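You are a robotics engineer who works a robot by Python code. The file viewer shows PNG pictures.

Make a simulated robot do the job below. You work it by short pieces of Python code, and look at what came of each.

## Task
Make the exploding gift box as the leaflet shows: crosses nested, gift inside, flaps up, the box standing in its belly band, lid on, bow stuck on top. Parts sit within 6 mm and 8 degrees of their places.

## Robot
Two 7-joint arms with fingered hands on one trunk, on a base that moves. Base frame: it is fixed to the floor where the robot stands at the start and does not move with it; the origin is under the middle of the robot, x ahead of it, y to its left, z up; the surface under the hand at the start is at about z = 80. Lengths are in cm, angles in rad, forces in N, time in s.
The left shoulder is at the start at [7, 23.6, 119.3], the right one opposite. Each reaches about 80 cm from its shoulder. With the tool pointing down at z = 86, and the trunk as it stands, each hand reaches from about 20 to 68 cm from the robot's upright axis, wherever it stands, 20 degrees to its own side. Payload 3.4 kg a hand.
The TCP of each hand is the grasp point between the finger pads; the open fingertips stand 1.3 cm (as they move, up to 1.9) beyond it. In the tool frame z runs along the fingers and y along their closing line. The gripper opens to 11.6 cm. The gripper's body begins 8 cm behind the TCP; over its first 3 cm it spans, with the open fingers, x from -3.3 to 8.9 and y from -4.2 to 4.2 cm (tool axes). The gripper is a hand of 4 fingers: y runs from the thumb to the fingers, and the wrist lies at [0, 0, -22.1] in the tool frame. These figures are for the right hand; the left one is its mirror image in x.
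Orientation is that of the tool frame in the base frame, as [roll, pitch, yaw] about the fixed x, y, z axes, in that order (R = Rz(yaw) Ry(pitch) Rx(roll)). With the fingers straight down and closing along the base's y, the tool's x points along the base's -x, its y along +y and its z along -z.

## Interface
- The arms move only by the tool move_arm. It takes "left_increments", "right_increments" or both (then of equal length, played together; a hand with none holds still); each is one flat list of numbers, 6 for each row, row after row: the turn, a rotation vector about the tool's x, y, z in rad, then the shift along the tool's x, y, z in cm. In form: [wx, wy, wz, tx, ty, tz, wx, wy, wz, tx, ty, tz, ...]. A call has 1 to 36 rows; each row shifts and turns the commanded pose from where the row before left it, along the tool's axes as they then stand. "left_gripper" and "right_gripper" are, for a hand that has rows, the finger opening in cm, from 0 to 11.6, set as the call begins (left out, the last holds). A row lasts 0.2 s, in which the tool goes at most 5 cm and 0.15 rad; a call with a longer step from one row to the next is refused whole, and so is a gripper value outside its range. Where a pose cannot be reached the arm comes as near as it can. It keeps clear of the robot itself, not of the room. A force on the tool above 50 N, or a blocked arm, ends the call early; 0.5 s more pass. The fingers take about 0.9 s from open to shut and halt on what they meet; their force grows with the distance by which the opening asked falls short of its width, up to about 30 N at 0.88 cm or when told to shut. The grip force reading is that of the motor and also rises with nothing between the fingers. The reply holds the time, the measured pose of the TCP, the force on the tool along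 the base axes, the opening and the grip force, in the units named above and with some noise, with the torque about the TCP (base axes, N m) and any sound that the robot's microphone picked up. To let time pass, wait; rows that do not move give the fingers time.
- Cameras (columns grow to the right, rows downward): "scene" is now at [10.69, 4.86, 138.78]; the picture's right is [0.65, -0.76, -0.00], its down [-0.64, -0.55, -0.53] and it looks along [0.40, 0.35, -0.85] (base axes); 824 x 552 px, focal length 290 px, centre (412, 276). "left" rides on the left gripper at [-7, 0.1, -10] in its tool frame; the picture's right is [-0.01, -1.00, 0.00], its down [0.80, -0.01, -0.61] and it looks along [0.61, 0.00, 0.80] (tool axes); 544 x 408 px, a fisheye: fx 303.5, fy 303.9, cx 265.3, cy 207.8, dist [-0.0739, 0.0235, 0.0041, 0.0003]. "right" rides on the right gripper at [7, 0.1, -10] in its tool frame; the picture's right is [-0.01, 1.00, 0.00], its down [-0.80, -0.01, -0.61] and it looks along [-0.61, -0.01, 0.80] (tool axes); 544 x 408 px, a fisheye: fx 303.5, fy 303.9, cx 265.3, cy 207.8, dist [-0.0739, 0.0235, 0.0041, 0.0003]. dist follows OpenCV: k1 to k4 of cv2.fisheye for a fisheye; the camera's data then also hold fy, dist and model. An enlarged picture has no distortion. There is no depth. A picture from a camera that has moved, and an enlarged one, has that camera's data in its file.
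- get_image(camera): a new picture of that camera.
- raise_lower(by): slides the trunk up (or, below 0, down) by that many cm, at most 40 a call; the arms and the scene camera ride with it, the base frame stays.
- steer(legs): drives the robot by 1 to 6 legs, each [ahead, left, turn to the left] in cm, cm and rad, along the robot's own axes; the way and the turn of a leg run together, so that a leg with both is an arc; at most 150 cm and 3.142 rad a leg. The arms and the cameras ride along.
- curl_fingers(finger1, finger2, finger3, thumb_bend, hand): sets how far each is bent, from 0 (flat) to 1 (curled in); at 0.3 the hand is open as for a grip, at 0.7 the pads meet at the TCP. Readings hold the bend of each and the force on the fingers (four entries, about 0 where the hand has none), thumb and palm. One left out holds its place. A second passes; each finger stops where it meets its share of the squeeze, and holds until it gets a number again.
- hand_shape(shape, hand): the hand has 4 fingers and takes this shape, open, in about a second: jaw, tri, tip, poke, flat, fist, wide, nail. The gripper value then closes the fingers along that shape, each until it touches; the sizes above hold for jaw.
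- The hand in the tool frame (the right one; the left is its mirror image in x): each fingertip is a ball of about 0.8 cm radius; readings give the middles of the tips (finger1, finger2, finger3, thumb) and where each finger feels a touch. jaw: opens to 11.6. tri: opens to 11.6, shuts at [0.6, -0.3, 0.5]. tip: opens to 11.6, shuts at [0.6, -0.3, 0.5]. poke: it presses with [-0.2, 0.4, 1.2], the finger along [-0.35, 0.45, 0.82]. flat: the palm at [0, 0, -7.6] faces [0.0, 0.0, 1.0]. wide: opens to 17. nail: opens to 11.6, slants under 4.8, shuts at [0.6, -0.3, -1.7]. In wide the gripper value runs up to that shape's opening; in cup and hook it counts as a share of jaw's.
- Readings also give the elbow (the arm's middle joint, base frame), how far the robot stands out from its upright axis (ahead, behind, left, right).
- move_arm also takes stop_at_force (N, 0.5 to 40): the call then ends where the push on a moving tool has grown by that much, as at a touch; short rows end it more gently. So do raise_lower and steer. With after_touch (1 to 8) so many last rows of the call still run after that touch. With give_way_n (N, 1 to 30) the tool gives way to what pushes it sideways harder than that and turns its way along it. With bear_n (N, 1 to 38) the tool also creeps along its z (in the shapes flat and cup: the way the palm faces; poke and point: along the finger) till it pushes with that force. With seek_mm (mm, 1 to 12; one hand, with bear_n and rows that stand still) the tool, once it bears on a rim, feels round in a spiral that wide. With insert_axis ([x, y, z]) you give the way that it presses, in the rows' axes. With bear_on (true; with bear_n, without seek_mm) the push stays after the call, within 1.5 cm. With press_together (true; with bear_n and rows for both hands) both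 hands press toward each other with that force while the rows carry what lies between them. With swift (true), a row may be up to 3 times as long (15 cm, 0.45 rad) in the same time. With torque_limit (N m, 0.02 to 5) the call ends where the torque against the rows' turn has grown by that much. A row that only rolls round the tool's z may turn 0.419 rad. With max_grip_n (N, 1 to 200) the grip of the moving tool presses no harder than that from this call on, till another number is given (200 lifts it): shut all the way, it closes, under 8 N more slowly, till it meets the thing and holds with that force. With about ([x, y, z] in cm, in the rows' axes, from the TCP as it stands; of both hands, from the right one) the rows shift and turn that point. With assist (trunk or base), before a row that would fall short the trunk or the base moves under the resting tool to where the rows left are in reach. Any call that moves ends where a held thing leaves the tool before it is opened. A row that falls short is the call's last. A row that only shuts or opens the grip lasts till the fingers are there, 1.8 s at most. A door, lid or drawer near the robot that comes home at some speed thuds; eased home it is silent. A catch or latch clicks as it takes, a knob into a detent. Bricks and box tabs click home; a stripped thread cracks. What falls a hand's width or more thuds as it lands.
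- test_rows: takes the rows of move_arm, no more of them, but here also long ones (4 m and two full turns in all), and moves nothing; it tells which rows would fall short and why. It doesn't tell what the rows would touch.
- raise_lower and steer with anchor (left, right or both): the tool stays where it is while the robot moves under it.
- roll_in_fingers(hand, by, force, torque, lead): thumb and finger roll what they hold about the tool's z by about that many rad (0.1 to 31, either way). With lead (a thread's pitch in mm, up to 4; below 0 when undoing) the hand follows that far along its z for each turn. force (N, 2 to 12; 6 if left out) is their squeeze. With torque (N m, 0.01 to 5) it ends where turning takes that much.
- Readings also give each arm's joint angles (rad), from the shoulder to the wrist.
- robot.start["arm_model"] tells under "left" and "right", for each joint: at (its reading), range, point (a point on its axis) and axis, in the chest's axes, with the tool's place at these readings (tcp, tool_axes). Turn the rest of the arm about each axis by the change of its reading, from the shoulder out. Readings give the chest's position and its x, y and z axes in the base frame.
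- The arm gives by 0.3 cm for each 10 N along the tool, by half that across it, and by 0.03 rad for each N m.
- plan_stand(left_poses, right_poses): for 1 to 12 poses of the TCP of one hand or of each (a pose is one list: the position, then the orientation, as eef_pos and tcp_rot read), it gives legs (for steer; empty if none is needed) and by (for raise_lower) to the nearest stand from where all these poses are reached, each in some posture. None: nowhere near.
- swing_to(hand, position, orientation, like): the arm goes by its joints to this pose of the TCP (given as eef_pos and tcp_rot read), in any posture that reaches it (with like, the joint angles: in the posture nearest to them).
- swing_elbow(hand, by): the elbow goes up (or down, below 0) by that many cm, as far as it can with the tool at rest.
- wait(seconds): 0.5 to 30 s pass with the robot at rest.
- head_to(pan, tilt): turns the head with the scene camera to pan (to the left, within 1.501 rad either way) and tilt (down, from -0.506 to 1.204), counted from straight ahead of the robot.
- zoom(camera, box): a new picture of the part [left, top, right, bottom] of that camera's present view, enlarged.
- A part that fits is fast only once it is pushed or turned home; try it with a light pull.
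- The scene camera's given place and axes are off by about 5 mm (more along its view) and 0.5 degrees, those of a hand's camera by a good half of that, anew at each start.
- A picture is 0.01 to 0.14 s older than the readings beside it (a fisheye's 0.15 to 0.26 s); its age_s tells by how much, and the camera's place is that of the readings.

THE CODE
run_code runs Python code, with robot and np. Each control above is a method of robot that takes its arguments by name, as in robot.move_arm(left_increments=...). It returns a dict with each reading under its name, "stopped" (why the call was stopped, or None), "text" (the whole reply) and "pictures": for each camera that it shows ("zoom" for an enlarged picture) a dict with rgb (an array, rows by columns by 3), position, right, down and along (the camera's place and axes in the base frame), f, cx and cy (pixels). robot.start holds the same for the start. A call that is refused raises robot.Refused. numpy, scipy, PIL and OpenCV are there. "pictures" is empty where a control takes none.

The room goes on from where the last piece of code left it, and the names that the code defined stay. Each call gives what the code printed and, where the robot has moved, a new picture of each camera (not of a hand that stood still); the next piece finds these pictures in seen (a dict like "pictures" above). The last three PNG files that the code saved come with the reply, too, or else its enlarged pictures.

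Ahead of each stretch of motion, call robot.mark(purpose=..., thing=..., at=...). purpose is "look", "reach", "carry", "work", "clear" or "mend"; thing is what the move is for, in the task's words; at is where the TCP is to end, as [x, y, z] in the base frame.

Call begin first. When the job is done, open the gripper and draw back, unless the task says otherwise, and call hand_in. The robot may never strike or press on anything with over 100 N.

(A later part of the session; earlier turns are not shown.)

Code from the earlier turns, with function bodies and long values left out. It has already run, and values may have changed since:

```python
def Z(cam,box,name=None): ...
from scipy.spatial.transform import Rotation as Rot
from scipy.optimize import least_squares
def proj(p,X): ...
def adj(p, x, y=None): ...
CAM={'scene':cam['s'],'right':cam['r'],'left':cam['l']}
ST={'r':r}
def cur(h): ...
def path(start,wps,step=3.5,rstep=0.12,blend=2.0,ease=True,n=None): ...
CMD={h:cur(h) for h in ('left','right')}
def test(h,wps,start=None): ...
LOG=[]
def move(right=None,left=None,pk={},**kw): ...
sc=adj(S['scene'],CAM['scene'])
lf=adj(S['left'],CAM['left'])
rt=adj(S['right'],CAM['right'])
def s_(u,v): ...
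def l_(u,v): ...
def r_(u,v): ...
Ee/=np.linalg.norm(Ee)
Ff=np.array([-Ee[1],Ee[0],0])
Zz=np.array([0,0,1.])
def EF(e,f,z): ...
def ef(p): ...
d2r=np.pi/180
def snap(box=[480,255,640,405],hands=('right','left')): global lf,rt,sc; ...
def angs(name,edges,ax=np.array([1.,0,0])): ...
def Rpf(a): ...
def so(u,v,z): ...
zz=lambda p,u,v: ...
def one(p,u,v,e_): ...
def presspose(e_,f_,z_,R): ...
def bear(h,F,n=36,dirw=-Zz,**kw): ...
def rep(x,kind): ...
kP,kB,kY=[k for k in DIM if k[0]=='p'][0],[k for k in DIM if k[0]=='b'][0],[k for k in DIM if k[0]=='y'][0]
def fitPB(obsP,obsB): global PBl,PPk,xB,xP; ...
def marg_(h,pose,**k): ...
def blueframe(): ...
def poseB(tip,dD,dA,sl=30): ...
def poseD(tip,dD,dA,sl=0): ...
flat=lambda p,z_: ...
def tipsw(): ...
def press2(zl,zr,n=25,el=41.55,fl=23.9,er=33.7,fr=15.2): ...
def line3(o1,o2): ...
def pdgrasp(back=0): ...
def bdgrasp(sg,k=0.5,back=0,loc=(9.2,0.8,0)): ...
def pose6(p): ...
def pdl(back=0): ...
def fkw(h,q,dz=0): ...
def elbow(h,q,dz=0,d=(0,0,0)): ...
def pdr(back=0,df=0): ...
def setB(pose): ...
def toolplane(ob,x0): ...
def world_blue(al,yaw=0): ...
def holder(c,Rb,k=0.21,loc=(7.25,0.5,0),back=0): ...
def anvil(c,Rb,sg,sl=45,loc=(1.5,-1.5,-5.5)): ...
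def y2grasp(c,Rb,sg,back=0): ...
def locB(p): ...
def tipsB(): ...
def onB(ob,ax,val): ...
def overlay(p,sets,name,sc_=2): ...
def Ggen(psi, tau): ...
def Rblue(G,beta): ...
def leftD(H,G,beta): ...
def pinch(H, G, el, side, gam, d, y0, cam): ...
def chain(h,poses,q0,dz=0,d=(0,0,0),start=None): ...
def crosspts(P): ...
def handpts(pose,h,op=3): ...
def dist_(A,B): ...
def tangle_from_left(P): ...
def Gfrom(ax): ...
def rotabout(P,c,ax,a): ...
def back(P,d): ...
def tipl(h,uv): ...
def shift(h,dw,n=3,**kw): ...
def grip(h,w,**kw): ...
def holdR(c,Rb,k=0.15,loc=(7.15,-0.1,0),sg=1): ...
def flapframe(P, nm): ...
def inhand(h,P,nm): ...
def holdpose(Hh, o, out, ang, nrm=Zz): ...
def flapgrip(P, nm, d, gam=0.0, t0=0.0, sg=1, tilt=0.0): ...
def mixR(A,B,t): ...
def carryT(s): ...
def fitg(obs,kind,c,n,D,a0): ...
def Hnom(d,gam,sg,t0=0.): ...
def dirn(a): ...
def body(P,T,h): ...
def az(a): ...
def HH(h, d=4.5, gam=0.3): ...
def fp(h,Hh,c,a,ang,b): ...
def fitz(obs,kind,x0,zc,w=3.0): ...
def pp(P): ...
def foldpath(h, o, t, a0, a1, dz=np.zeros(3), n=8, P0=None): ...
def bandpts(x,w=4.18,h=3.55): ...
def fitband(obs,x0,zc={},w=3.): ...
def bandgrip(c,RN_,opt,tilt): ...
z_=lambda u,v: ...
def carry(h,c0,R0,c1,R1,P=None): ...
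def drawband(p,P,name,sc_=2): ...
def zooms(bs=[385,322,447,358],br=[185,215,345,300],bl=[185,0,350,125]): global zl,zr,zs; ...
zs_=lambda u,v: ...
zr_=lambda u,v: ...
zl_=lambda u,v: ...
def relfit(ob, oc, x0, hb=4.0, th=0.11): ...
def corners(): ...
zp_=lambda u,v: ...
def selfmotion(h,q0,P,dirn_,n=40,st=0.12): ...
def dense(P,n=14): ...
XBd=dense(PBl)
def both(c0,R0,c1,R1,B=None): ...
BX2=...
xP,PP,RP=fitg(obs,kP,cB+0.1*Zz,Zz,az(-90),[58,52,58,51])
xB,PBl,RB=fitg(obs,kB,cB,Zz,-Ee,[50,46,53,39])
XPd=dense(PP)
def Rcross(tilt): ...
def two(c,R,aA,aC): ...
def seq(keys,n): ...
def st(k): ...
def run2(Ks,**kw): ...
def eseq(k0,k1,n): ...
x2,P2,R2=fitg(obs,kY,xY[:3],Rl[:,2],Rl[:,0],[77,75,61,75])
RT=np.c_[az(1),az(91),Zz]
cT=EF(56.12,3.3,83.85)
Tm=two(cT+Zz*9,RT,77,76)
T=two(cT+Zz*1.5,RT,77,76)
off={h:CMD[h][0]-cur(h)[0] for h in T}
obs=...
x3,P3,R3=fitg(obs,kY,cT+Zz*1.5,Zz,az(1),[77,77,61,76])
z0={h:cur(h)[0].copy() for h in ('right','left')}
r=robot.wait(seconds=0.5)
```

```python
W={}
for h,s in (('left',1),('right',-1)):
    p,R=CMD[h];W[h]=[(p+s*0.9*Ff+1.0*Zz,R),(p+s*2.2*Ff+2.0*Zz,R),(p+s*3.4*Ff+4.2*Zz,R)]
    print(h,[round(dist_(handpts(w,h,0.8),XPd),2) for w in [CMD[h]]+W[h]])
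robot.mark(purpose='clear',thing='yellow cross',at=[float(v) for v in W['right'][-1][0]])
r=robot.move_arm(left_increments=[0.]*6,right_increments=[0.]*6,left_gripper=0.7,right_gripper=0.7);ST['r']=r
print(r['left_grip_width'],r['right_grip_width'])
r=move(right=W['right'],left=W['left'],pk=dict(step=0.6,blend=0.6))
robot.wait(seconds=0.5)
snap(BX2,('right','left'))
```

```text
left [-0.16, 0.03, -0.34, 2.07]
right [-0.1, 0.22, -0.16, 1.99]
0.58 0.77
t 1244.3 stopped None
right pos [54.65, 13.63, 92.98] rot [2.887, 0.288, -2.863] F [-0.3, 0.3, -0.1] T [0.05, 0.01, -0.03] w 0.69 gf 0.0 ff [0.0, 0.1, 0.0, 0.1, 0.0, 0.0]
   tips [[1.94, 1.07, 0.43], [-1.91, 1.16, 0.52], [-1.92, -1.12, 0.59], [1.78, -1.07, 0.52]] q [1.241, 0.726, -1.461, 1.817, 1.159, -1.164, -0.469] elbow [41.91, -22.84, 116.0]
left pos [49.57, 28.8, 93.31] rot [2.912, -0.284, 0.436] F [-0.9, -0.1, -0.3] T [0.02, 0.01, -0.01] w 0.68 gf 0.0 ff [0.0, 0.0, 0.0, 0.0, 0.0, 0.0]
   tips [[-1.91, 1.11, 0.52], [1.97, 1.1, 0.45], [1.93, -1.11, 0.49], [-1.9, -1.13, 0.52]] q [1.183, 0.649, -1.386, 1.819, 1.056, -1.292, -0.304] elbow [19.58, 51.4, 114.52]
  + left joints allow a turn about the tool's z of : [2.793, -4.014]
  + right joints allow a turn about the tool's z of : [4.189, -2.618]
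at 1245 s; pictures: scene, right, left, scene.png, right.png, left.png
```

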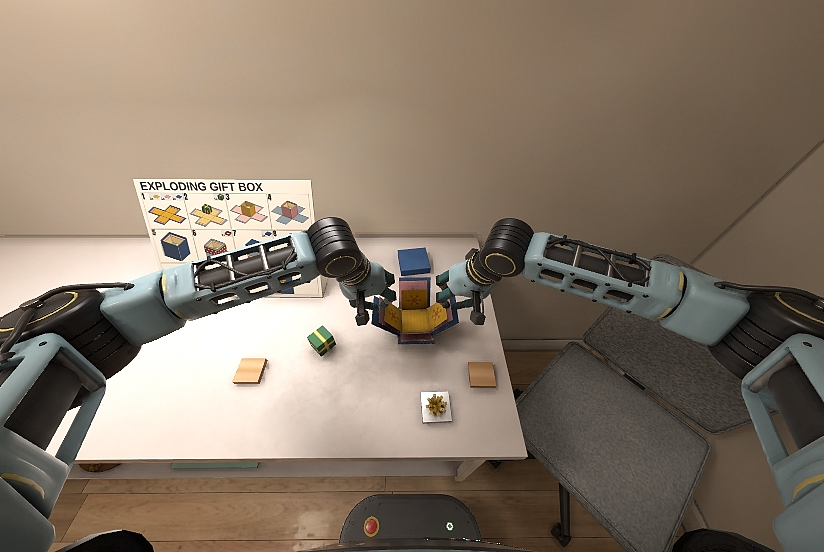

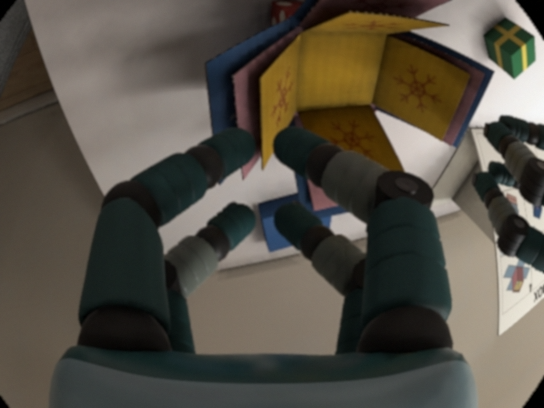

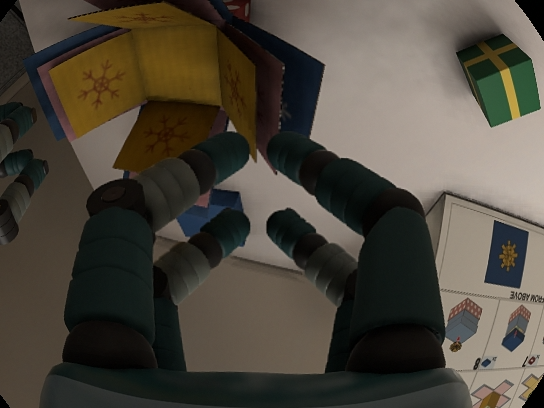

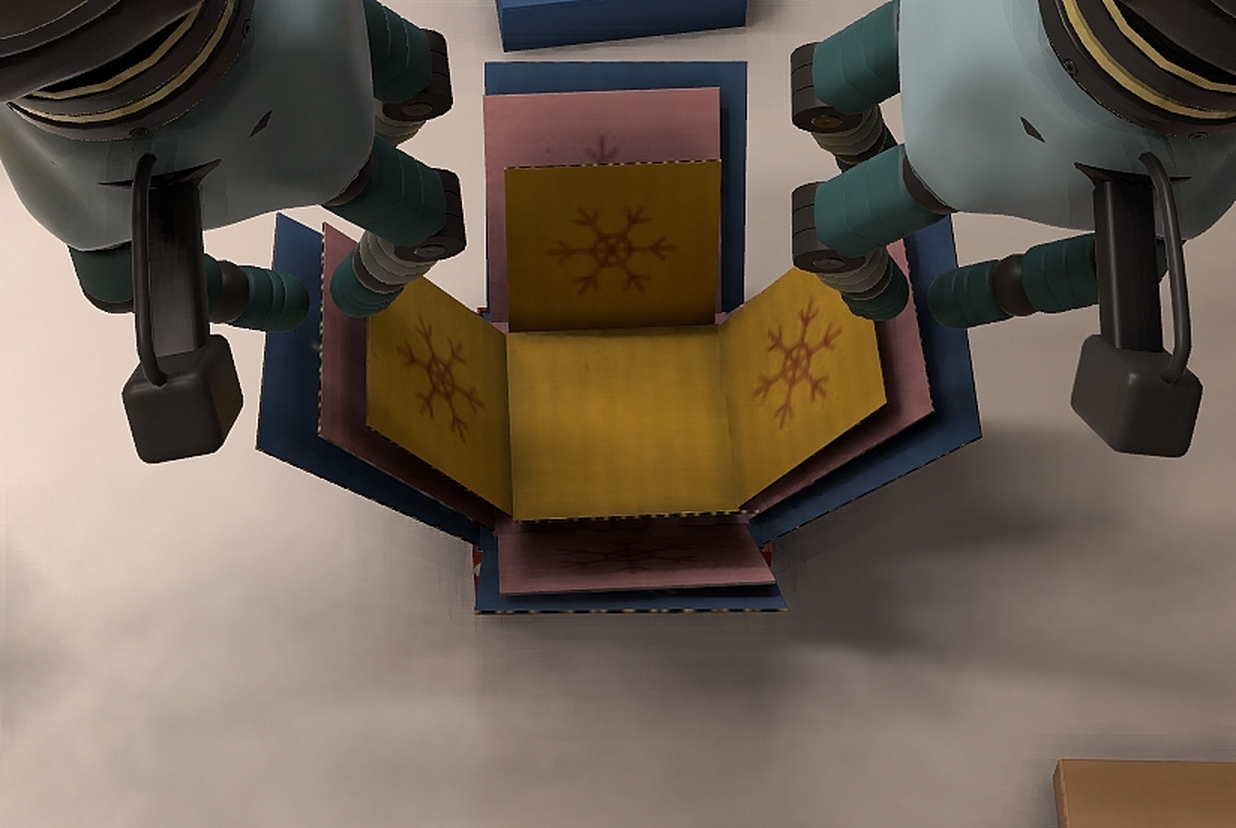

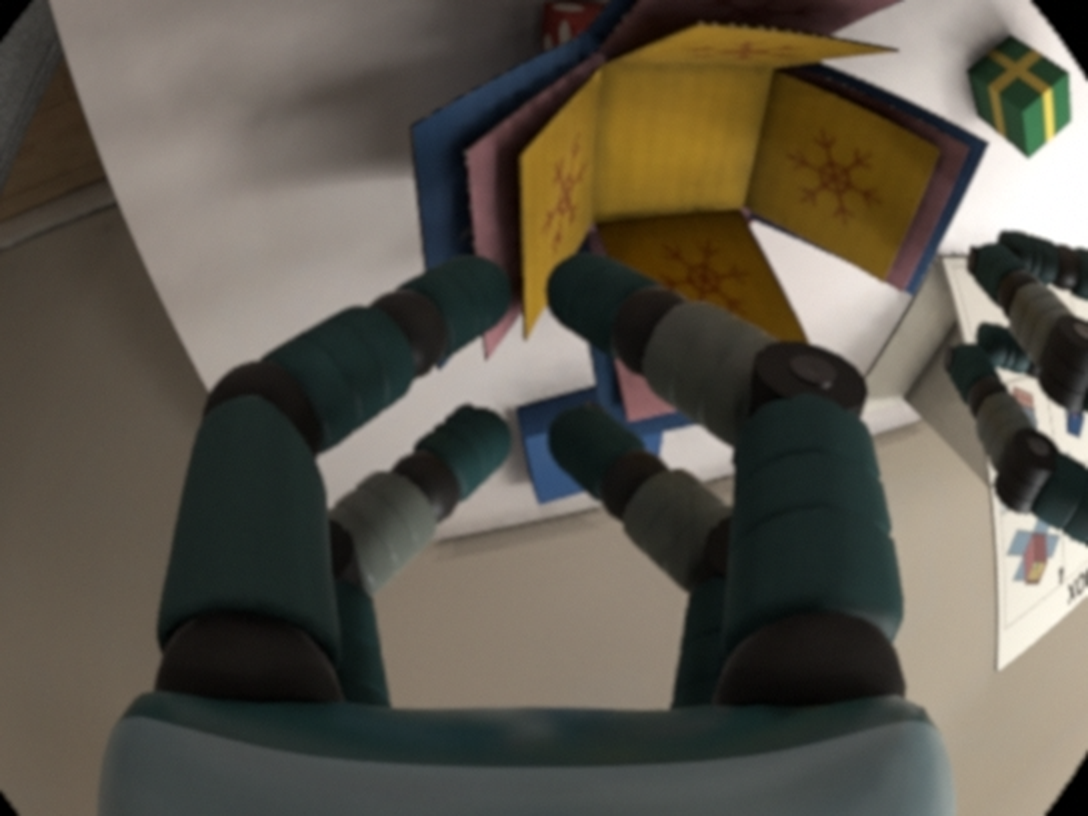

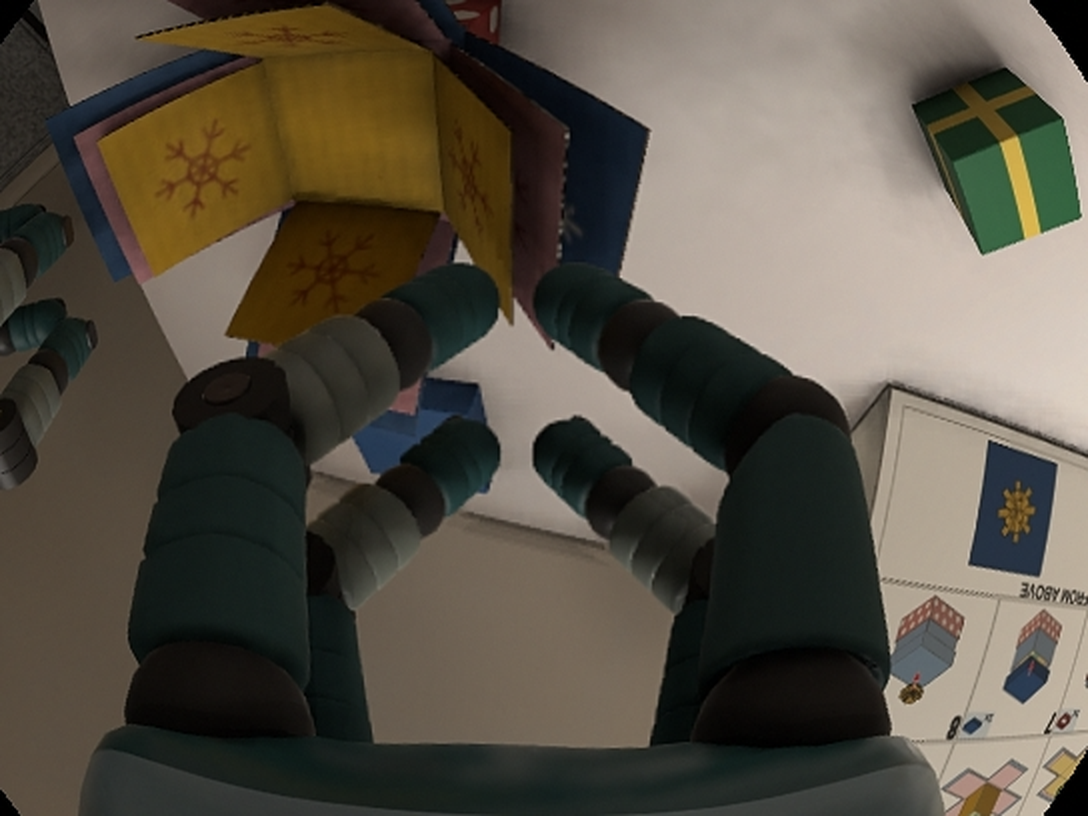

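```python
obs={'DtA':[s_(504,168)],'DtC':[s_(721,159),l_(225,334)],'DhA':[s_(510,333),r_(741,211),l_(440,212)],'DhC':[s_(716,325),l_(296,202)],'AtB':[s_(367,427),r_(941,150),l_(511,130)],'AtD':[r_(886,282),l_(513,325)],
'CtB':[s_(887,402),r_(520,154),l_(98,142)],'CtD':[r_(526,338),l_(153,278)],'BtA':[s_(510,520),r_(898,49),l_(330,4)],'BtC':[s_(753,512),r_(700,24),l_(135,39)]}
xY,PY,RY=fitg(obs,kY,cT,Zz,az(1),[77,55,61,55])
overlay(sc,[(PY,(255,0,0)),(PP,(0,255,0)),(PBl,(0,255,255))],'os.png',2)
z1=Z('scene',[290,315,350,365],'g1.png')
z2=Z('left',[440,20,544,140],'g2.png')
```

```text
[0.03 0.06 0.22 0.04 0.09 0.13 0.03 0.07 0.06 0.06 0.09 0.1  0.14 0.14 0.03 0.08 0.07 0.05 0.21 0.07 0.03 0.15 0.06 0.02]
yellow c [56.07  3.19 83.76] n [-0.01 -0.    1.  ] D [1.   0.03 0.01] ang DABC [77. 54. 61. 54.]
   {'DhC': [59.4, 0.2, 83.8], 'DhA': [59.2, 6.4, 83.8], 'BhC': [53.0, 0.0, 83.7], 'BhA': [52.8, 6.2, 83.7], 'DtC': [60.7, 0.2, 90.0], 'DtA': [60.6, 6.4, 90.0], 'CtD': [59.3, -3.7, 88.9], 'CtB': [53.2, -3.9, 88.9]}
at 1245 s; pictures: os.png, g1.png, g2.png
```

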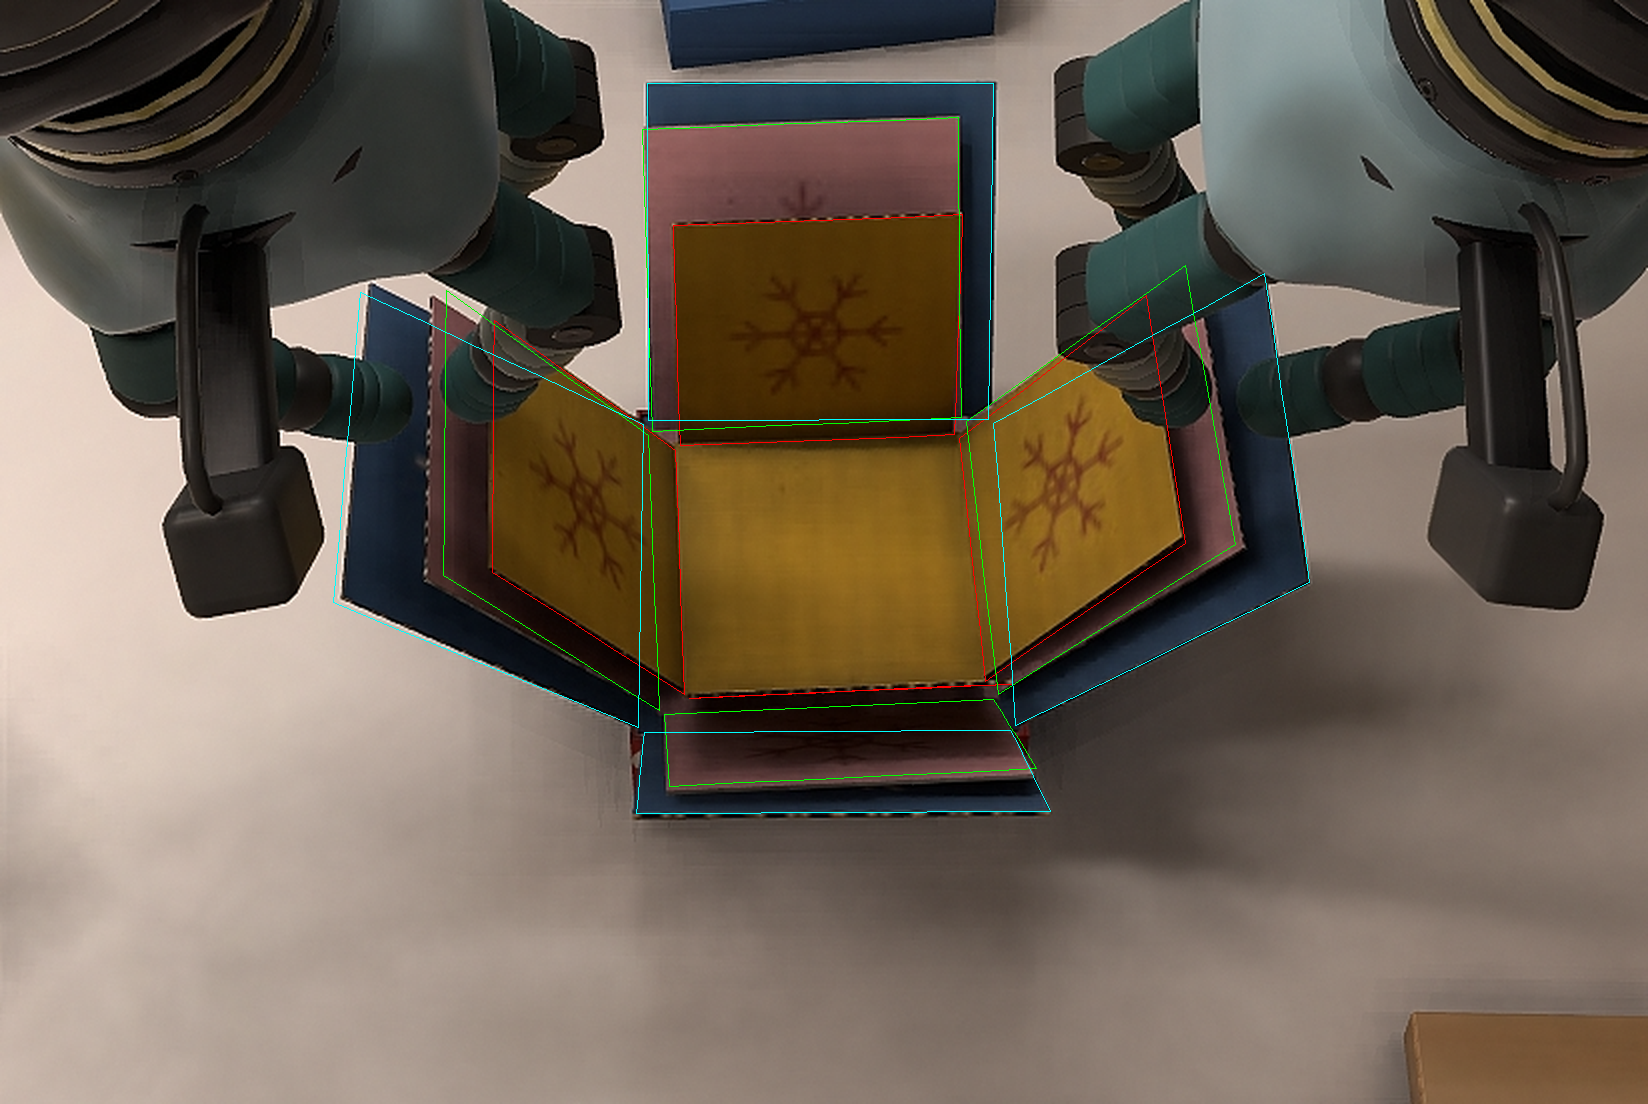

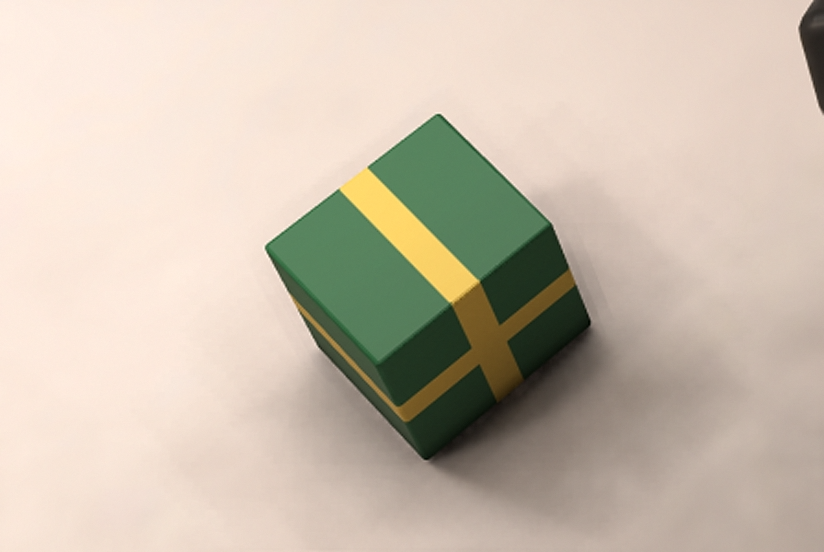

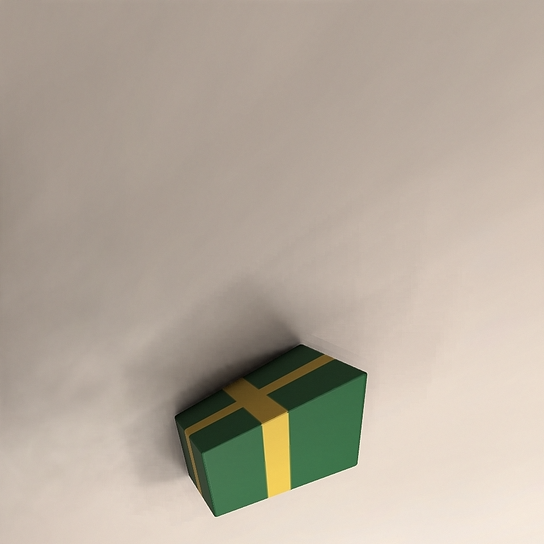

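```python
print(len(LOG))
seen_=set()
for i,r in enumerate(LOG):
    for h in ('right','left'):
        s=r.get(h+'_shape');w=r.get(h+'_grip_width');gf=r.get(h+'_gripper_force')
        if s!='jaw' and (h,s,round(w)) not in seen_:
            seen_.add((h,s,round(w)));print(i,r['clock'],h,s,w,r[h+'_fingertips'],r[h+'_bend'])
        if 3.5<w<4.8 and gf>2: print('G',i,r['clock'],h,s,w,gf,r[h+'_eef_pos'],r[h+'_tcp_rot'],r[h+'_fingertips'],r[h+'_finger forces'])
```

```text
189
16 48.2 right fingers 6.65 [[1.93, 3.98, 0.49], [-1.96, 4.78, 0.48], [-1.87, -4.86, 0.51], [1.86, -4.09, 0.48]] [0.48, 0.42, 0.42, 0.47]
20 64.5 left fingers 5.99 [[-1.84, 3.68, 0.4], [1.87, 3.83, 0.33], [1.9, -3.83, 0.53], [-1.89, -3.7, 0.47]] [0.5, 0.49, 0.5, 0.49]
G 27 85.2 right jaw 3.96 8.5 [39.97, 29.17, 87.11] [-3.142, 0.273, -1.872] [[1.87, 2.7, 0.52], [-1.87, 2.78, 0.54], [-1.88, -2.77, 0.56], [1.9, -2.73, 0.46]] [6.7, 6.7, 6.3, 0.0, 7.1, 0.0]
G 28 87.1 right jaw 4.01 8.3 [39.96, 29.22, 86.69] [-3.142, 0.271, -1.872] [[1.87, 2.7, 0.52], [-1.87, 2.78, 0.54], [-1.88, -2.77, 0.56], [1.9, -2.73, 0.46]] [7.0, 6.7, 6.7, 0.0, 7.1, 0.0]
G 29 95.6 right jaw 4.04 7.7 [39.84, 29.24, 86.56] [-3.139, 0.275, -1.873] [[1.93, 2.79, 0.36], [-1.87, 2.78, 0.54], [-1.86, -2.88, 0.39], [1.9, -2.73, 0.46]] [7.5, 6.8, 7.7, 0.0, 7.0, 0.1]
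29 95.6 left fingers 4.33 [[-1.9, 0.07, -2.4], [2.02, 0.57, -1.98], [1.86, -0.73, -2.02], [-1.76, -4.34, 1.43]] [0.81, 0.77, 0.76, 0.0]
G 30 98.9 right jaw 4.06 8.2 [39.85, 29.26, 86.59] [-3.14, 0.275, -1.874] [[1.93, 2.79, 0.36], [-1.87, 2.78, 0.54], [-1.86, -2.88, 0.39], [1.9, -2.73, 0.46]] [7.3, 6.6, 7.5, 0.0, 6.6, 0.1]
30 98.9 left fingers 4.51 [[-1.95, -0.64, -2.79], [2.02, 0.57, -1.98], [1.86, -0.73, -2.02], [-1.91, -5.07, 1.2]] [0.86, 0.77, 0.76, 0.0]
G 31 101.2 right jaw 4.06 8.1 [39.85, 29.26, 86.59] [-3.14, 0.275, -1.874] [[1.93, 2.79, 0.36], [-1.87, 2.78, 0.54], [-1.86, -2.88, 0.39], [1.9, -2.73, 0.46]] [7.3, 6.6, 7.4, 0.0, 6.6, 0.1]
G 32 102.7 right jaw 3.98 8.0 [39.85, 29.26, 86.59] [3.141, 0.273, -1.874] [[1.93, 2.79, 0.36], [-1.87, 2.78, 0.54], [-1.86, -2.88, 0.39], [1.9, -2.73, 0.46]] [6.5, 6.9, 7.1, 0.1, 6.4, 0.0]
G 33 109.7 right jaw 4.01 7.7 [39.85, 29.27, 86.6] [-3.14, 0.275, -1.874] [[1.93, 2.79, 0.36], [-1.87, 2.78, 0.54], [-1.86, -2.88, 0.39], [1.9, -2.73, 0.46]] [6.6, 6.6, 6.5, 0.1, 6.4, 0.1]
40 132.1 right fingers 3.81 [[1.86, 0.15, 0.09], [-1.9, 0.51, 0.28], [-1.91, -0.67, 0.23], [1.87, -5.12, 0.52]] [0.74, 0.71, 0.71, 0.4]
40 132.1 left poke 0.0 [[-1.86, 1.14, -2.12], [1.96, 1.12, -2.09], [1.97, -1.18, -2.12], [-0.11, 0.1, 0.59]] [0.73, 0.73, 0.73, 0.28]
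G 46 152.6 right fingers 3.62 14.3 [44.35, 24.31, 91.29] [-3.094, 0.854, -1.759] [[1.95, 4.89, 0.41], [-1.9, 0.51, 0.28], [-1.91, -0.67, 0.23], [1.83, -0.22, 0.19]] [27.4, 0.1, 0.1, 0.1, 0.0, 0.0]
47 166.9 right fingers 6.47 [[1.95, 7.77, 0.11], [-1.9, 0.51, 0.28], [-1.88, -0.77, 0.28], [1.91, -0.28, 0.18]] [0.17, 0.71, 0.71, 0.74]
G 70 315.4 right jaw 3.57 30.1 [35.38, 28.19, 97.49] [2.295, -0.003, -2.821] [[1.91, 1.81, 0.14], [-1.91, 1.93, 0.1], [-1.89, -1.86, 0.08], [1.87, -1.87, 0.07]] [54.3, 48.8, 44.3, 0.0, 40.4, 0.0]
G 71 317.8 right jaw 3.87 30.1 [35.47, 27.9, 97.71] [2.282, 0.0, -2.818] [[1.92, 1.41, -0.31], [-1.91, 1.67, -0.24], [-1.89, -2.35, 0.12], [1.91, -2.34, 0.1]] [67.3, 70.5, 59.2, 0.1, 61.3, 0.0]
84 498.1 right fingers 2.73 [[1.94, -1.84, -2.41], [-1.99, 0.9, 0.38], [-1.91, -1.02, 0.48], [1.92, -4.9, 0.5]] [0.9, 0.7, 0.69, 0.42]
97 584.6 left fingers 13.64 [[-1.91, 6.6, 0.45], [1.9, 6.59, 0.48], [1.94, -6.6, 0.5], [-1.87, -8.53, -0.55]] [0.3, 0.3, 0.3, 0.15]
at 1245 s; pictures: none, as the robot has not moved
```

```python
g1=adj(z1,CAM['scene']);g2=adj(z2,CAM['left'])
def gpts(x):
    # x: e,f,az of the near cross face's normal, a (width), h (length along that normal)
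    n=az(x[2]);t=np.cross(Zz,n);c=EF(x[0],x[1],80.08);o={}
    for i,s in (('n',1),('f',-1)):
        for j,u in (('r',1),('l',-1)):
            for k,v in (('t',1),('b',0)): o[i+j+k]=c+s*n*x[4]/2+u*t*x[3]/2+v*Zz*x[3]
    return o
ob=[(g1,'nrt',553,224),(g1,'nlt',379,363),(g1,'flt',263,246),(g1,'frt',439,112),(g1,'nlb',426,461),(g1,'nrb',592,324),(g1,'flb',318,347),
(g2,'nlt',368,373),(g2,'flt',358,465),(g2,'frt',214,518),(g2,'nrt',200,452),(g2,'nlb',302,343),(g2,'nrb',174,416)]
def fn(x):
    P=gpts(x);return np.concatenate([(np.array(proj(p,P[k])).ravel()-[u,v])/p['f']*np.linalg.norm(P[k]-p['position']) for p,k,u,v in ob])
s=least_squares(fn,[52.1,25.6,-127,4.35,3.9]);xG=s.x;print(xG.round(2),s.fun.round(2))
for sub in (ob[:7],ob[7:]):
    ob_=ob;ob=sub;s2=least_squares(lambda y:fn(np.r_[y,xG[3:]]),xG[:3]);print(s2.x.round(2),np.abs(s2.fun).max().round(2));ob=ob_
```

```text
[  51.9    25.08 -133.99    4.37    3.97] [ 0.1   0.06  0.05  0.11  0.11  0.05  0.09  0.04  0.12  0.09  0.13  0.07  0.09  0.03  0.05  0.04  0.02  0.12  0.13  0.05  0.14  0.12 -0.01  0.08  0.04  0.04]
[  51.97   25.18 -133.82] 0.05
[  51.87   25.02 -134.06] 0.08
at 1245 s; pictures: none, as the robot has not moved
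```

```python
el=32*d2r
cG=EF(51.92,25.1,80.08+4.37/2);nG=az(-134)
def Rfrom(z,x):
    z=np.array(z,float);z/=np.linalg.norm(z);x=np.array(x,float);x-=z*(x@z);x/=np.linalg.norm(x);return np.c_[x,np.cross(z,x),z]
Rg=Rfrom(-nG*np.cos(el)-Zz*np.sin(el),Zz)
pg=cG+nG*0.35+Zz*0.42-0.45*Rg[:,2]
G=(pg,Rg);G0=(pg-5*Rg[:,2]+Zz*0.8,Rg)
# gift frame: columns (old up -> , lateral, n)
FG0=np.c_[Zz,np.cross(nG,Zz),nG]
yawT=1.0
FG1=np.c_[az(180+yawT),np.cross(Zz,az(180+yawT)),Zz];cG1=EF(56.08,3.24,83.82+3.97/2)
PL=carry('right',cG,FG0,cG1,FG1,P=G);print('G',pp(G),'\nPL',pp(PL))
PL0=(PL[0]+Zz*9-Ee*1.5,PL[1]);G1=(pg+Zz*8,Rg)
qR=ST['r']['right_joint angles'];qL=ST['r']['left_joint angles']
R0=CMD['right'][1]
M1=(EF(50,0,98),mixR(R0,Rg,0.3));M2=(EF(47,16,94),mixR(R0,Rg,0.8))
print(Rot.from_matrix(R0.T@Rg).as_rotvec(),Rot.from_matrix(Rg.T@PL[1]).as_rotvec())
M3=(EF(51,17,97),mixR(Rg,PL[1],0.5))
for c in chain('right',[M1,M2,G0,G,G1,M3,PL0,PL],qR,start=CMD['right']):print(c)
XYd=dense(PY)
def nestd(P,h,op): return [round(dist_(handpts(P,h,op),X),2) for X in (XYd,XPd,XBd)]
print(nestd(PL,'right',4.35),nestd(PL,'right',5.0),nestd(G,'right',7))
```

```text
G p [51.41 24.57 82.92] z [ 0.59  0.61 -0.53] y [ 0.72 -0.69  0.  ] x [0.37 0.38 0.85] 
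PL p [55.42  3.23 86.54] z [ 0.53  0.01 -0.85] y [-0.02  1.    0.  ] x [-0.85 -0.01 -0.53]
[-0.72  0.36  2.25] [ 0.56 -0.73 -2.43]
(0.45, 0.0, [1.15, 0.81, -1.31, 2.06, 1.24, -1.12, 0.27])
(0.51, 0.0, [0.59, 0.37, -1.17, 2.01, 0.39, -0.98, 1.6])
(0.48, 0.0, [0.28, 0.08, -1.08, 1.65, -0.07, -0.74, 1.98])
(0.34, 0.0, [0.35, -0.07, -1.08, 1.33, -0.08, -0.59, 1.99])
(0.36, 0.0, [0.4, -0.04, -1.06, 1.58, 0.01, -0.84, 1.95])
(0.55, 0.0, [1.0, 0.15, -1.25, 1.73, 0.72, -1.35, 0.91])
(0.52, 0.0, [1.32, 0.39, -1.59, 1.89, 0.75, -1.49, -0.07])
(0.7, 0.0, [1.19, 0.34, -1.7, 1.7, 0.6, -1.3, -0.05])
[0.23, 0.68, 1.12] [-0.0, 0.42, 0.88] [6.86, 5.96, 4.43]
at 1245 s; pictures: none, as the robot has not moved
```

```python
LP=(EF(52,37,106),CMD['left'][1]);LM=(EF(55.5,20,102),CMD['left'][1])
M1=(EF(51,-2,98.5),mixR(R0,Rg,0.25));M2=(EF(46,15,94),mixR(R0,Rg,0.8))
pk=dict(step=2.6,rstep=0.12,blend=3)
pr=path(CMD['right'],[M1,M2,G0],**pk);n=len(pr);pl=path(CMD['left'],[LM,LP],**{**pk,'n':n})
print(n,[round(dist_(handpts(a,'right',7),handpts(b,'left',1)),1) for a,b in zip(pr,pl)])
cl=[min(nestd(a,'right',7)) for a in pr];print(cl)
print(dist_(handpts(G1,'right',4.3),handpts(LP,'left',1)),dist_(handpts(M3,'right',4.3),handpts(LP,'left',1)))
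print(chain('left',[LM,LP],qL,start=CMD['left']))
test('right',[M1,M2,G0,G])
```

```text
22 [6.4, 7.1, 7.8, 8.5, 9.1, 9.4, 9.5, 9.8, 10.1, 10.6, 11.2, 11.9, 12.5, 13.1, 13.7, 14.0, 14.1, 14.3, 14.8, 15.7, 16.5, 16.8]
[2.3, 2.72, 3.59, 4.89, 5.49, 5.72, 5.21, 4.53, 3.67, 3.08, 2.72, 2.6, 2.78, 3.82, 4.75, 4.19, 3.55, 2.46, 1.87, 1.72, 2.13, 2.51]
11.41850425835428 12.814333825357048
[(0.53, 0.0, [1.28, 0.94, -1.24, 1.98, 1.3, -1.39, -0.46]), (0.48, 0.0, [1.28, 1.47, -1.14, 2.03, 1.61, -1.34, -0.91])]
every row is in reach
right fingertips at the last pose, as now bent (base frame): [[42.3, 40.6, 84.2], [41.6, 38.8, 80.9], [39.4, 39.8, 80.9], [40.3, 41.5, 84.1]]
at 1245 s; pictures: scene
```

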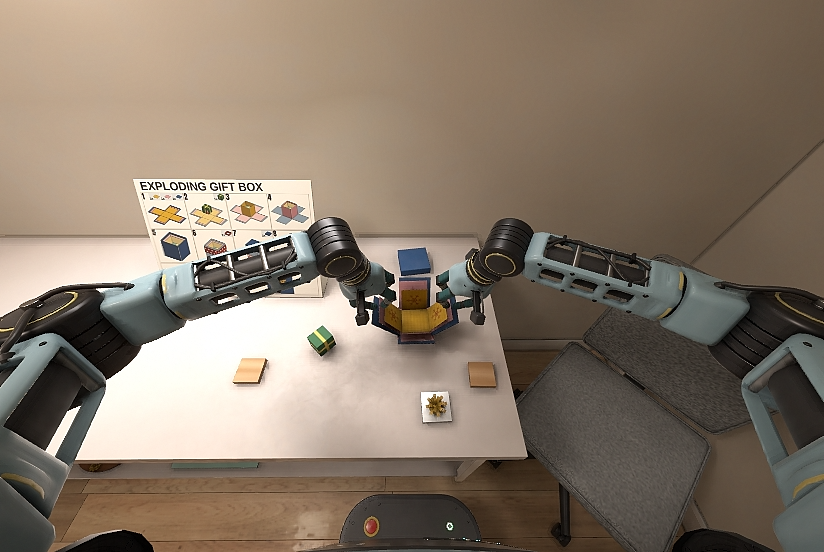

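```python
LP=(EF(57,31,102),CMD['left'][1]);LM=(EF(56.5,18,99),CMD['left'][1])
M1=(EF(51,-2,99),mixR(R0,Rg,0.25));M2=(EF(45.5,17,95),mixR(R0,Rg,0.8))
G0=(pg-4.5*Rg[:,2]+Zz*0.6,Rg)
pr=path(CMD['right'],[M1,M2,G0],**pk);n=len(pr);pl=path(CMD['left'],[LM,LP],**{**pk,'n':n})
c1=[round(dist_(handpts(a,'right',7),handpts(b,'left',1)),1) for a,b in zip(pr,pl)];c2=[min(nestd(a,'right',7)) for a in pr]
print(min(c1),min(c2),dist_(handpts(G1,'right',4.3),handpts(LP,'left',1)),dist_(handpts(M3,'right',4.3),handpts(LP,'left',1)))
cc=chain('left',[LM,LP],qL,start=CMD['left']);print(cc)
if min(c1)>3 and min(c2)>1.8 and cc[-1][2][1]<1.35:
    robot.mark(purpose='reach',thing='gift',at=[float(v) for v in pg])
    r=move(right=[M1,M2,G0],left=[LM,LP],pk=pk,right_gripper=6.5)
    robot.wait(seconds=0.5)
    snap([280,290,420,385],('right','left'))
```

```text
6.3 1.74 6.4093351952804944 7.435680727490311
[(0.59, 0.0, [1.25, 0.86, -1.29, 1.92, 1.22, -1.34, -0.44]), (0.62, 0.0, [1.25, 1.19, -1.2, 1.9, 1.44, -1.31, -0.79])]
at 1245 s; pictures: none, as the robot has not moved
```

```python
robot.mark(purpose='reach',thing='gift',at=[float(v) for v in pg])
r=move(right=[M1,M2,G0],left=[LM,LP],pk=pk,right_gripper=6.5)
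robot.wait(seconds=0.5)
snap([290,285,480,400],('right','left'))
```

```text
t 1250.5 stopped None
right pos [39.11, 36.3, 85.8] rot [3.139, -1.013, 1.131] F [-0.6, 0.2, -0.6] T [0.0, 0.01, -0.01] w 6.53 gf 0.1 ff [0.0, 0.0, 0.0, 0.0, 0.0, 0.1]
   tips [[1.89, 4.0, 0.37], [-1.9, 4.01, 0.56], [-1.91, -4.12, 0.48], [1.83, -4.01, 0.46]] q [0.354, 0.11, -1.159, 1.635, -0.072, -0.738, 2.091] elbow [26.95, -11.04, 97.21]
left pos [44.18, 47.62, 102.1] rot [2.912, -0.284, 0.436] F [-0.2, -0.4, 0.4] T [-0.02, 0.01, -0.03] w 0.68 gf 0.0 ff [0.1, 0.0, 0.0, 0.1, 0.1, 0.0]
   tips [[-1.91, 1.11, 0.52], [1.97, 1.1, 0.45], [1.93, -1.11, 0.49], [-1.9, -1.13, 0.52]] q [1.271, 1.183, -1.208, 1.899, 1.442, -1.326, -0.775] elbow [7.48, 58.28, 119.58]
  + left joints allow a turn about the tool's z of : [2.094, -3.665]
  + right joints allow a turn about the tool's z of : [1.047, -6.283]
at 1251 s; pictures: scene, right, left, scene.png, right.png, left.png
```

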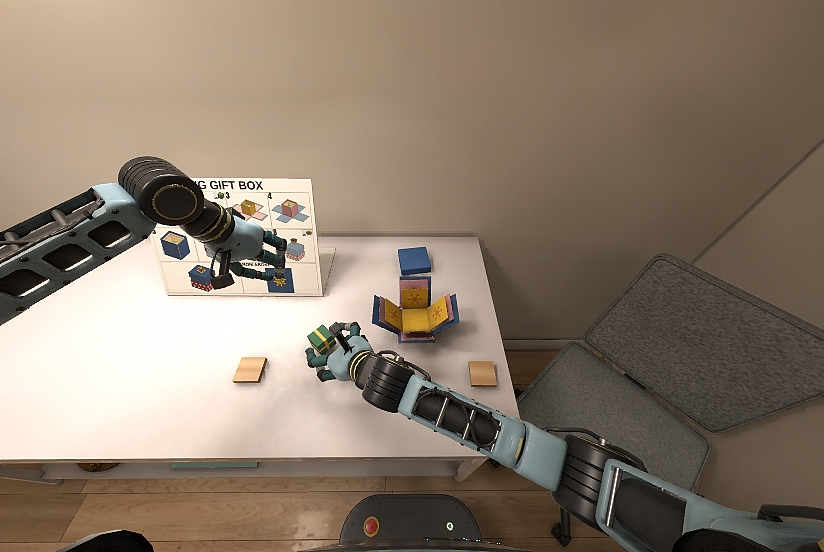

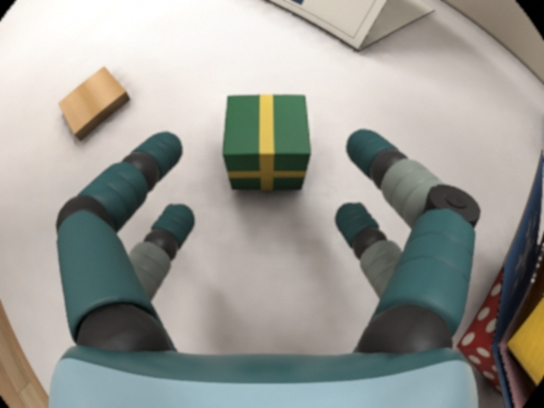

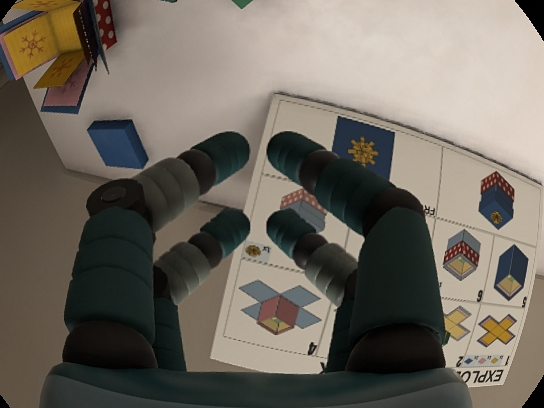

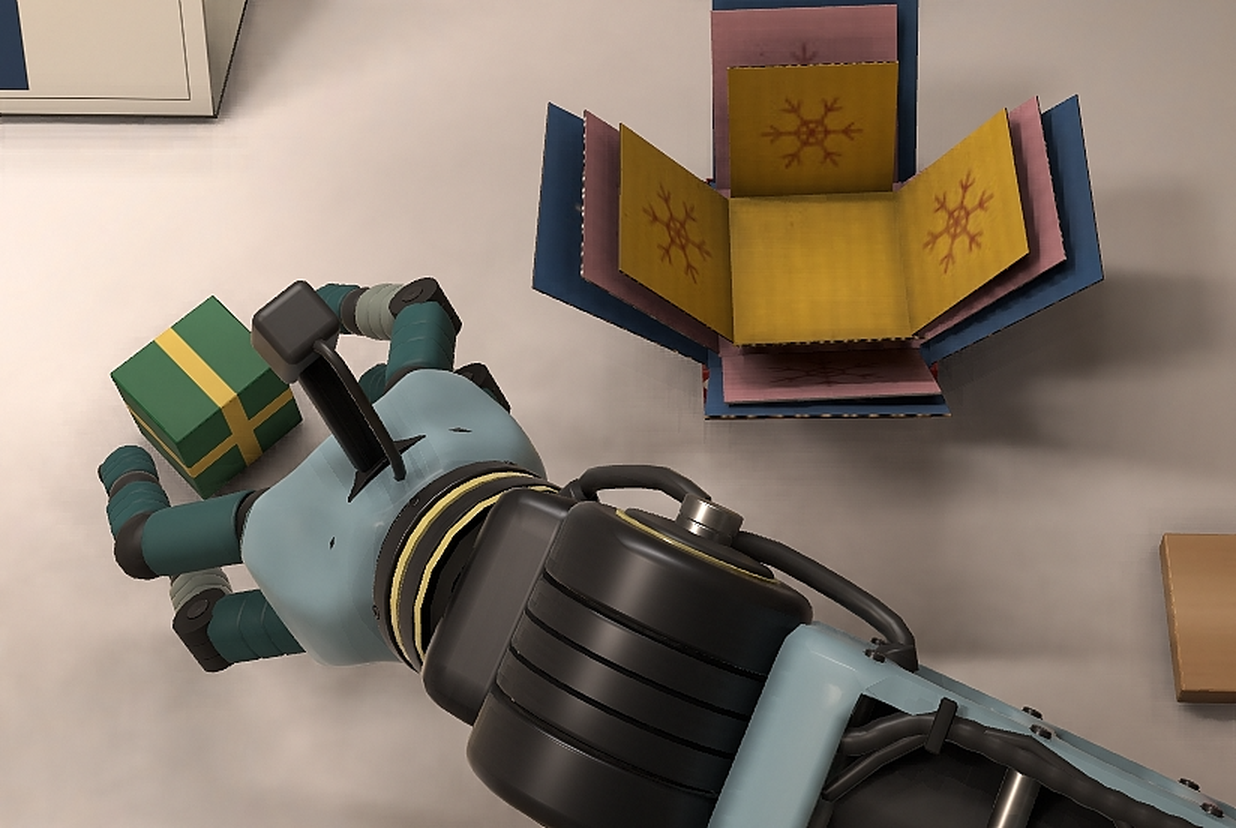

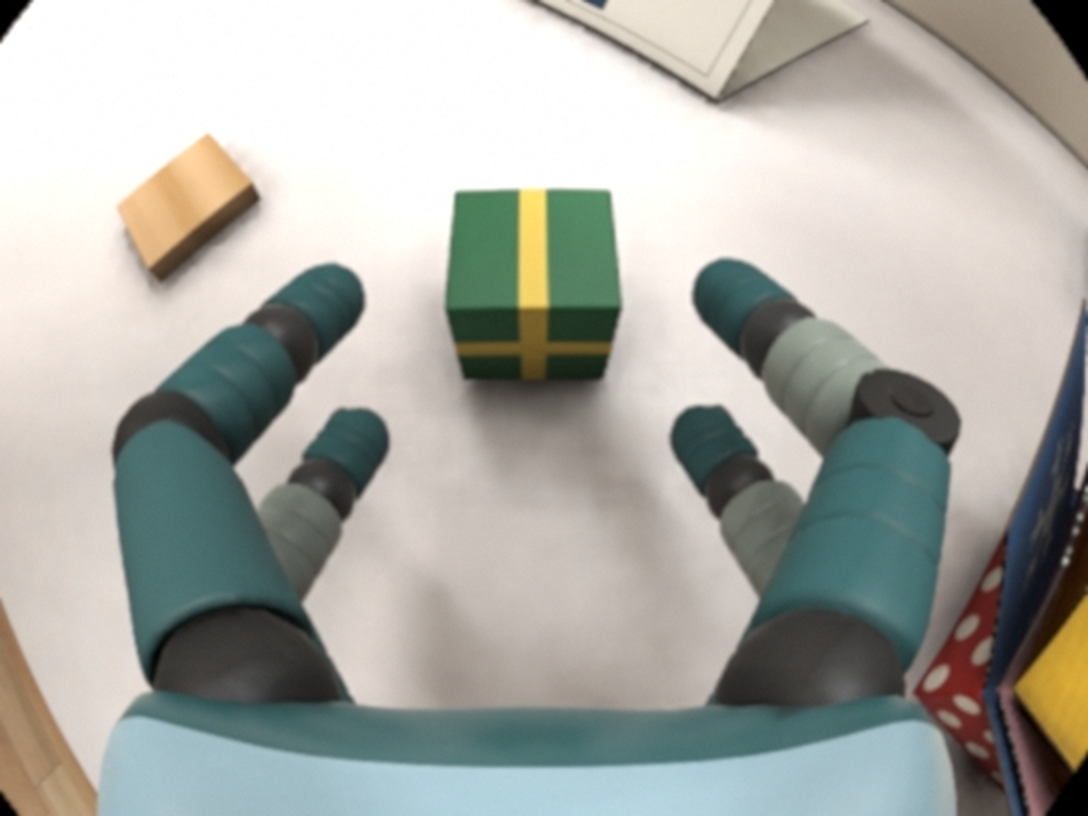

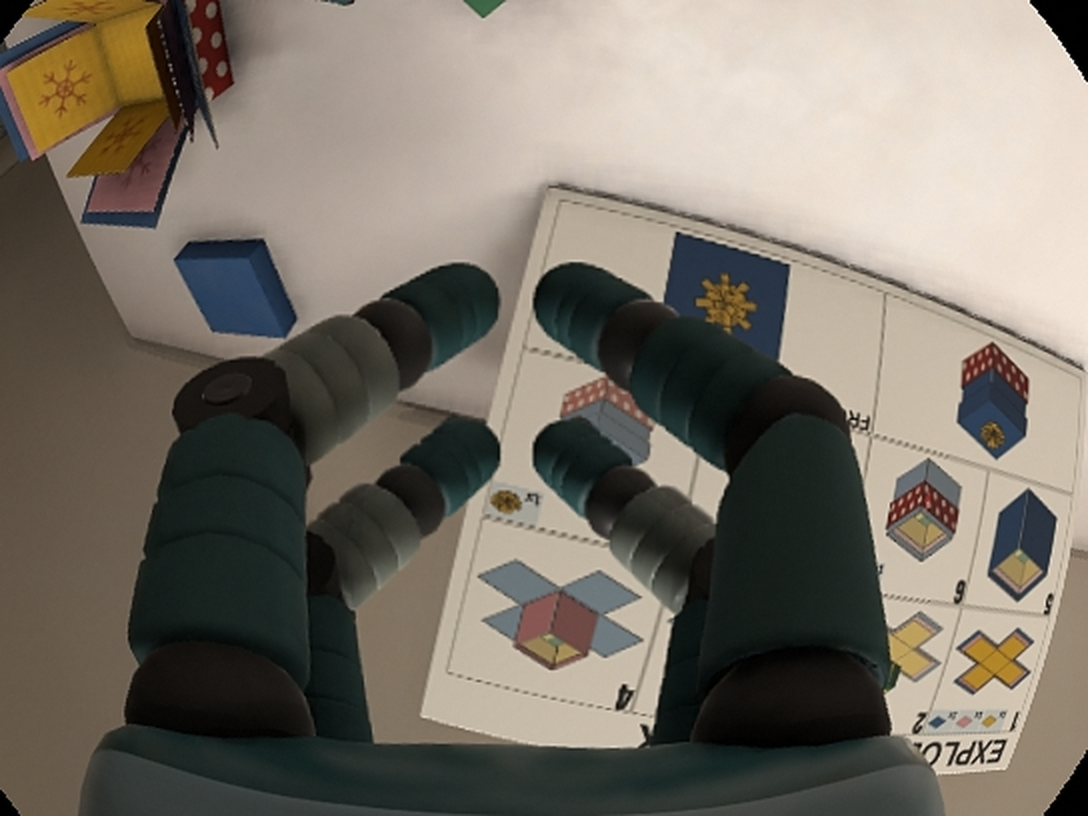

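```python
ob=[(rt,k,(u+.5)/2-.5,(v+.5)/2-.5) for k,u,v in (('flt',455,191),('frt',611,190),('nlt',445,307),('nrt',622,307),('nlb',463,379),('nrb',604,378))]
s2=least_squares(lambda y:fn(np.r_[y,xG[3:]]),xG[:3]);print(s2.x.round(2),s2.fun.round(2))
x_=s2.x
if np.linalg.norm(x_[:2]-[51.92,25.1])<0.5:
    cG=EF(x_[0],x_[1],80.08+4.37/2);nG=az(x_[2]);Rg=Rfrom(-nG*np.cos(el)-Zz*np.sin(el),Zz)
    pg=cG+nG*0.35+Zz*0.42-0.45*Rg[:,2];G=(pg,Rg);FG0=np.c_[Zz,np.cross(nG,Zz),nG]
    dz=CMD['right'][0]-cur('right')[0];print(dz)
    r=move(right=[(pg+Zz*0.05,Rg)],pk=dict(step=1.3),right_gripper=5.6)
    print(ef(cur('right')[0])-ef(pg))
    snap([290,285,480,400],('right',))
```

```text
[  51.99   25.17 -134.15] [-0.   -0.07 -0.   -0.06 -0.02  0.02  0.03  0.   -0.01  0.03  0.01  0.05]
[ 0.1  -0.01  0.11]
t 1252.5 stopped None
right pos [40.93, 39.84, 82.95] rot [3.137, -1.009, 1.13] F [-0.2, -0.8, 0.5] T [0.0, 0.0, 0.01] w 5.56 gf 0.1 ff [0.1, 0.0, 0.0, 0.0, 0.0, 0.0]
   tips [[1.89, 3.58, 0.43], [-1.9, 3.56, 0.43], [-1.88, -3.65, 0.41], [1.77, -3.6, 0.52]] q [0.405, -0.028, -1.147, 1.354, -0.077, -0.604, 2.086] elbow [26.93, -6.89, 98.12]
  + right joints allow a turn about the tool's z of : [0.524, -6.283]
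[0.05 0.   0.03]
at 1253 s; pictures: scene, right, scene.png, right.png
```

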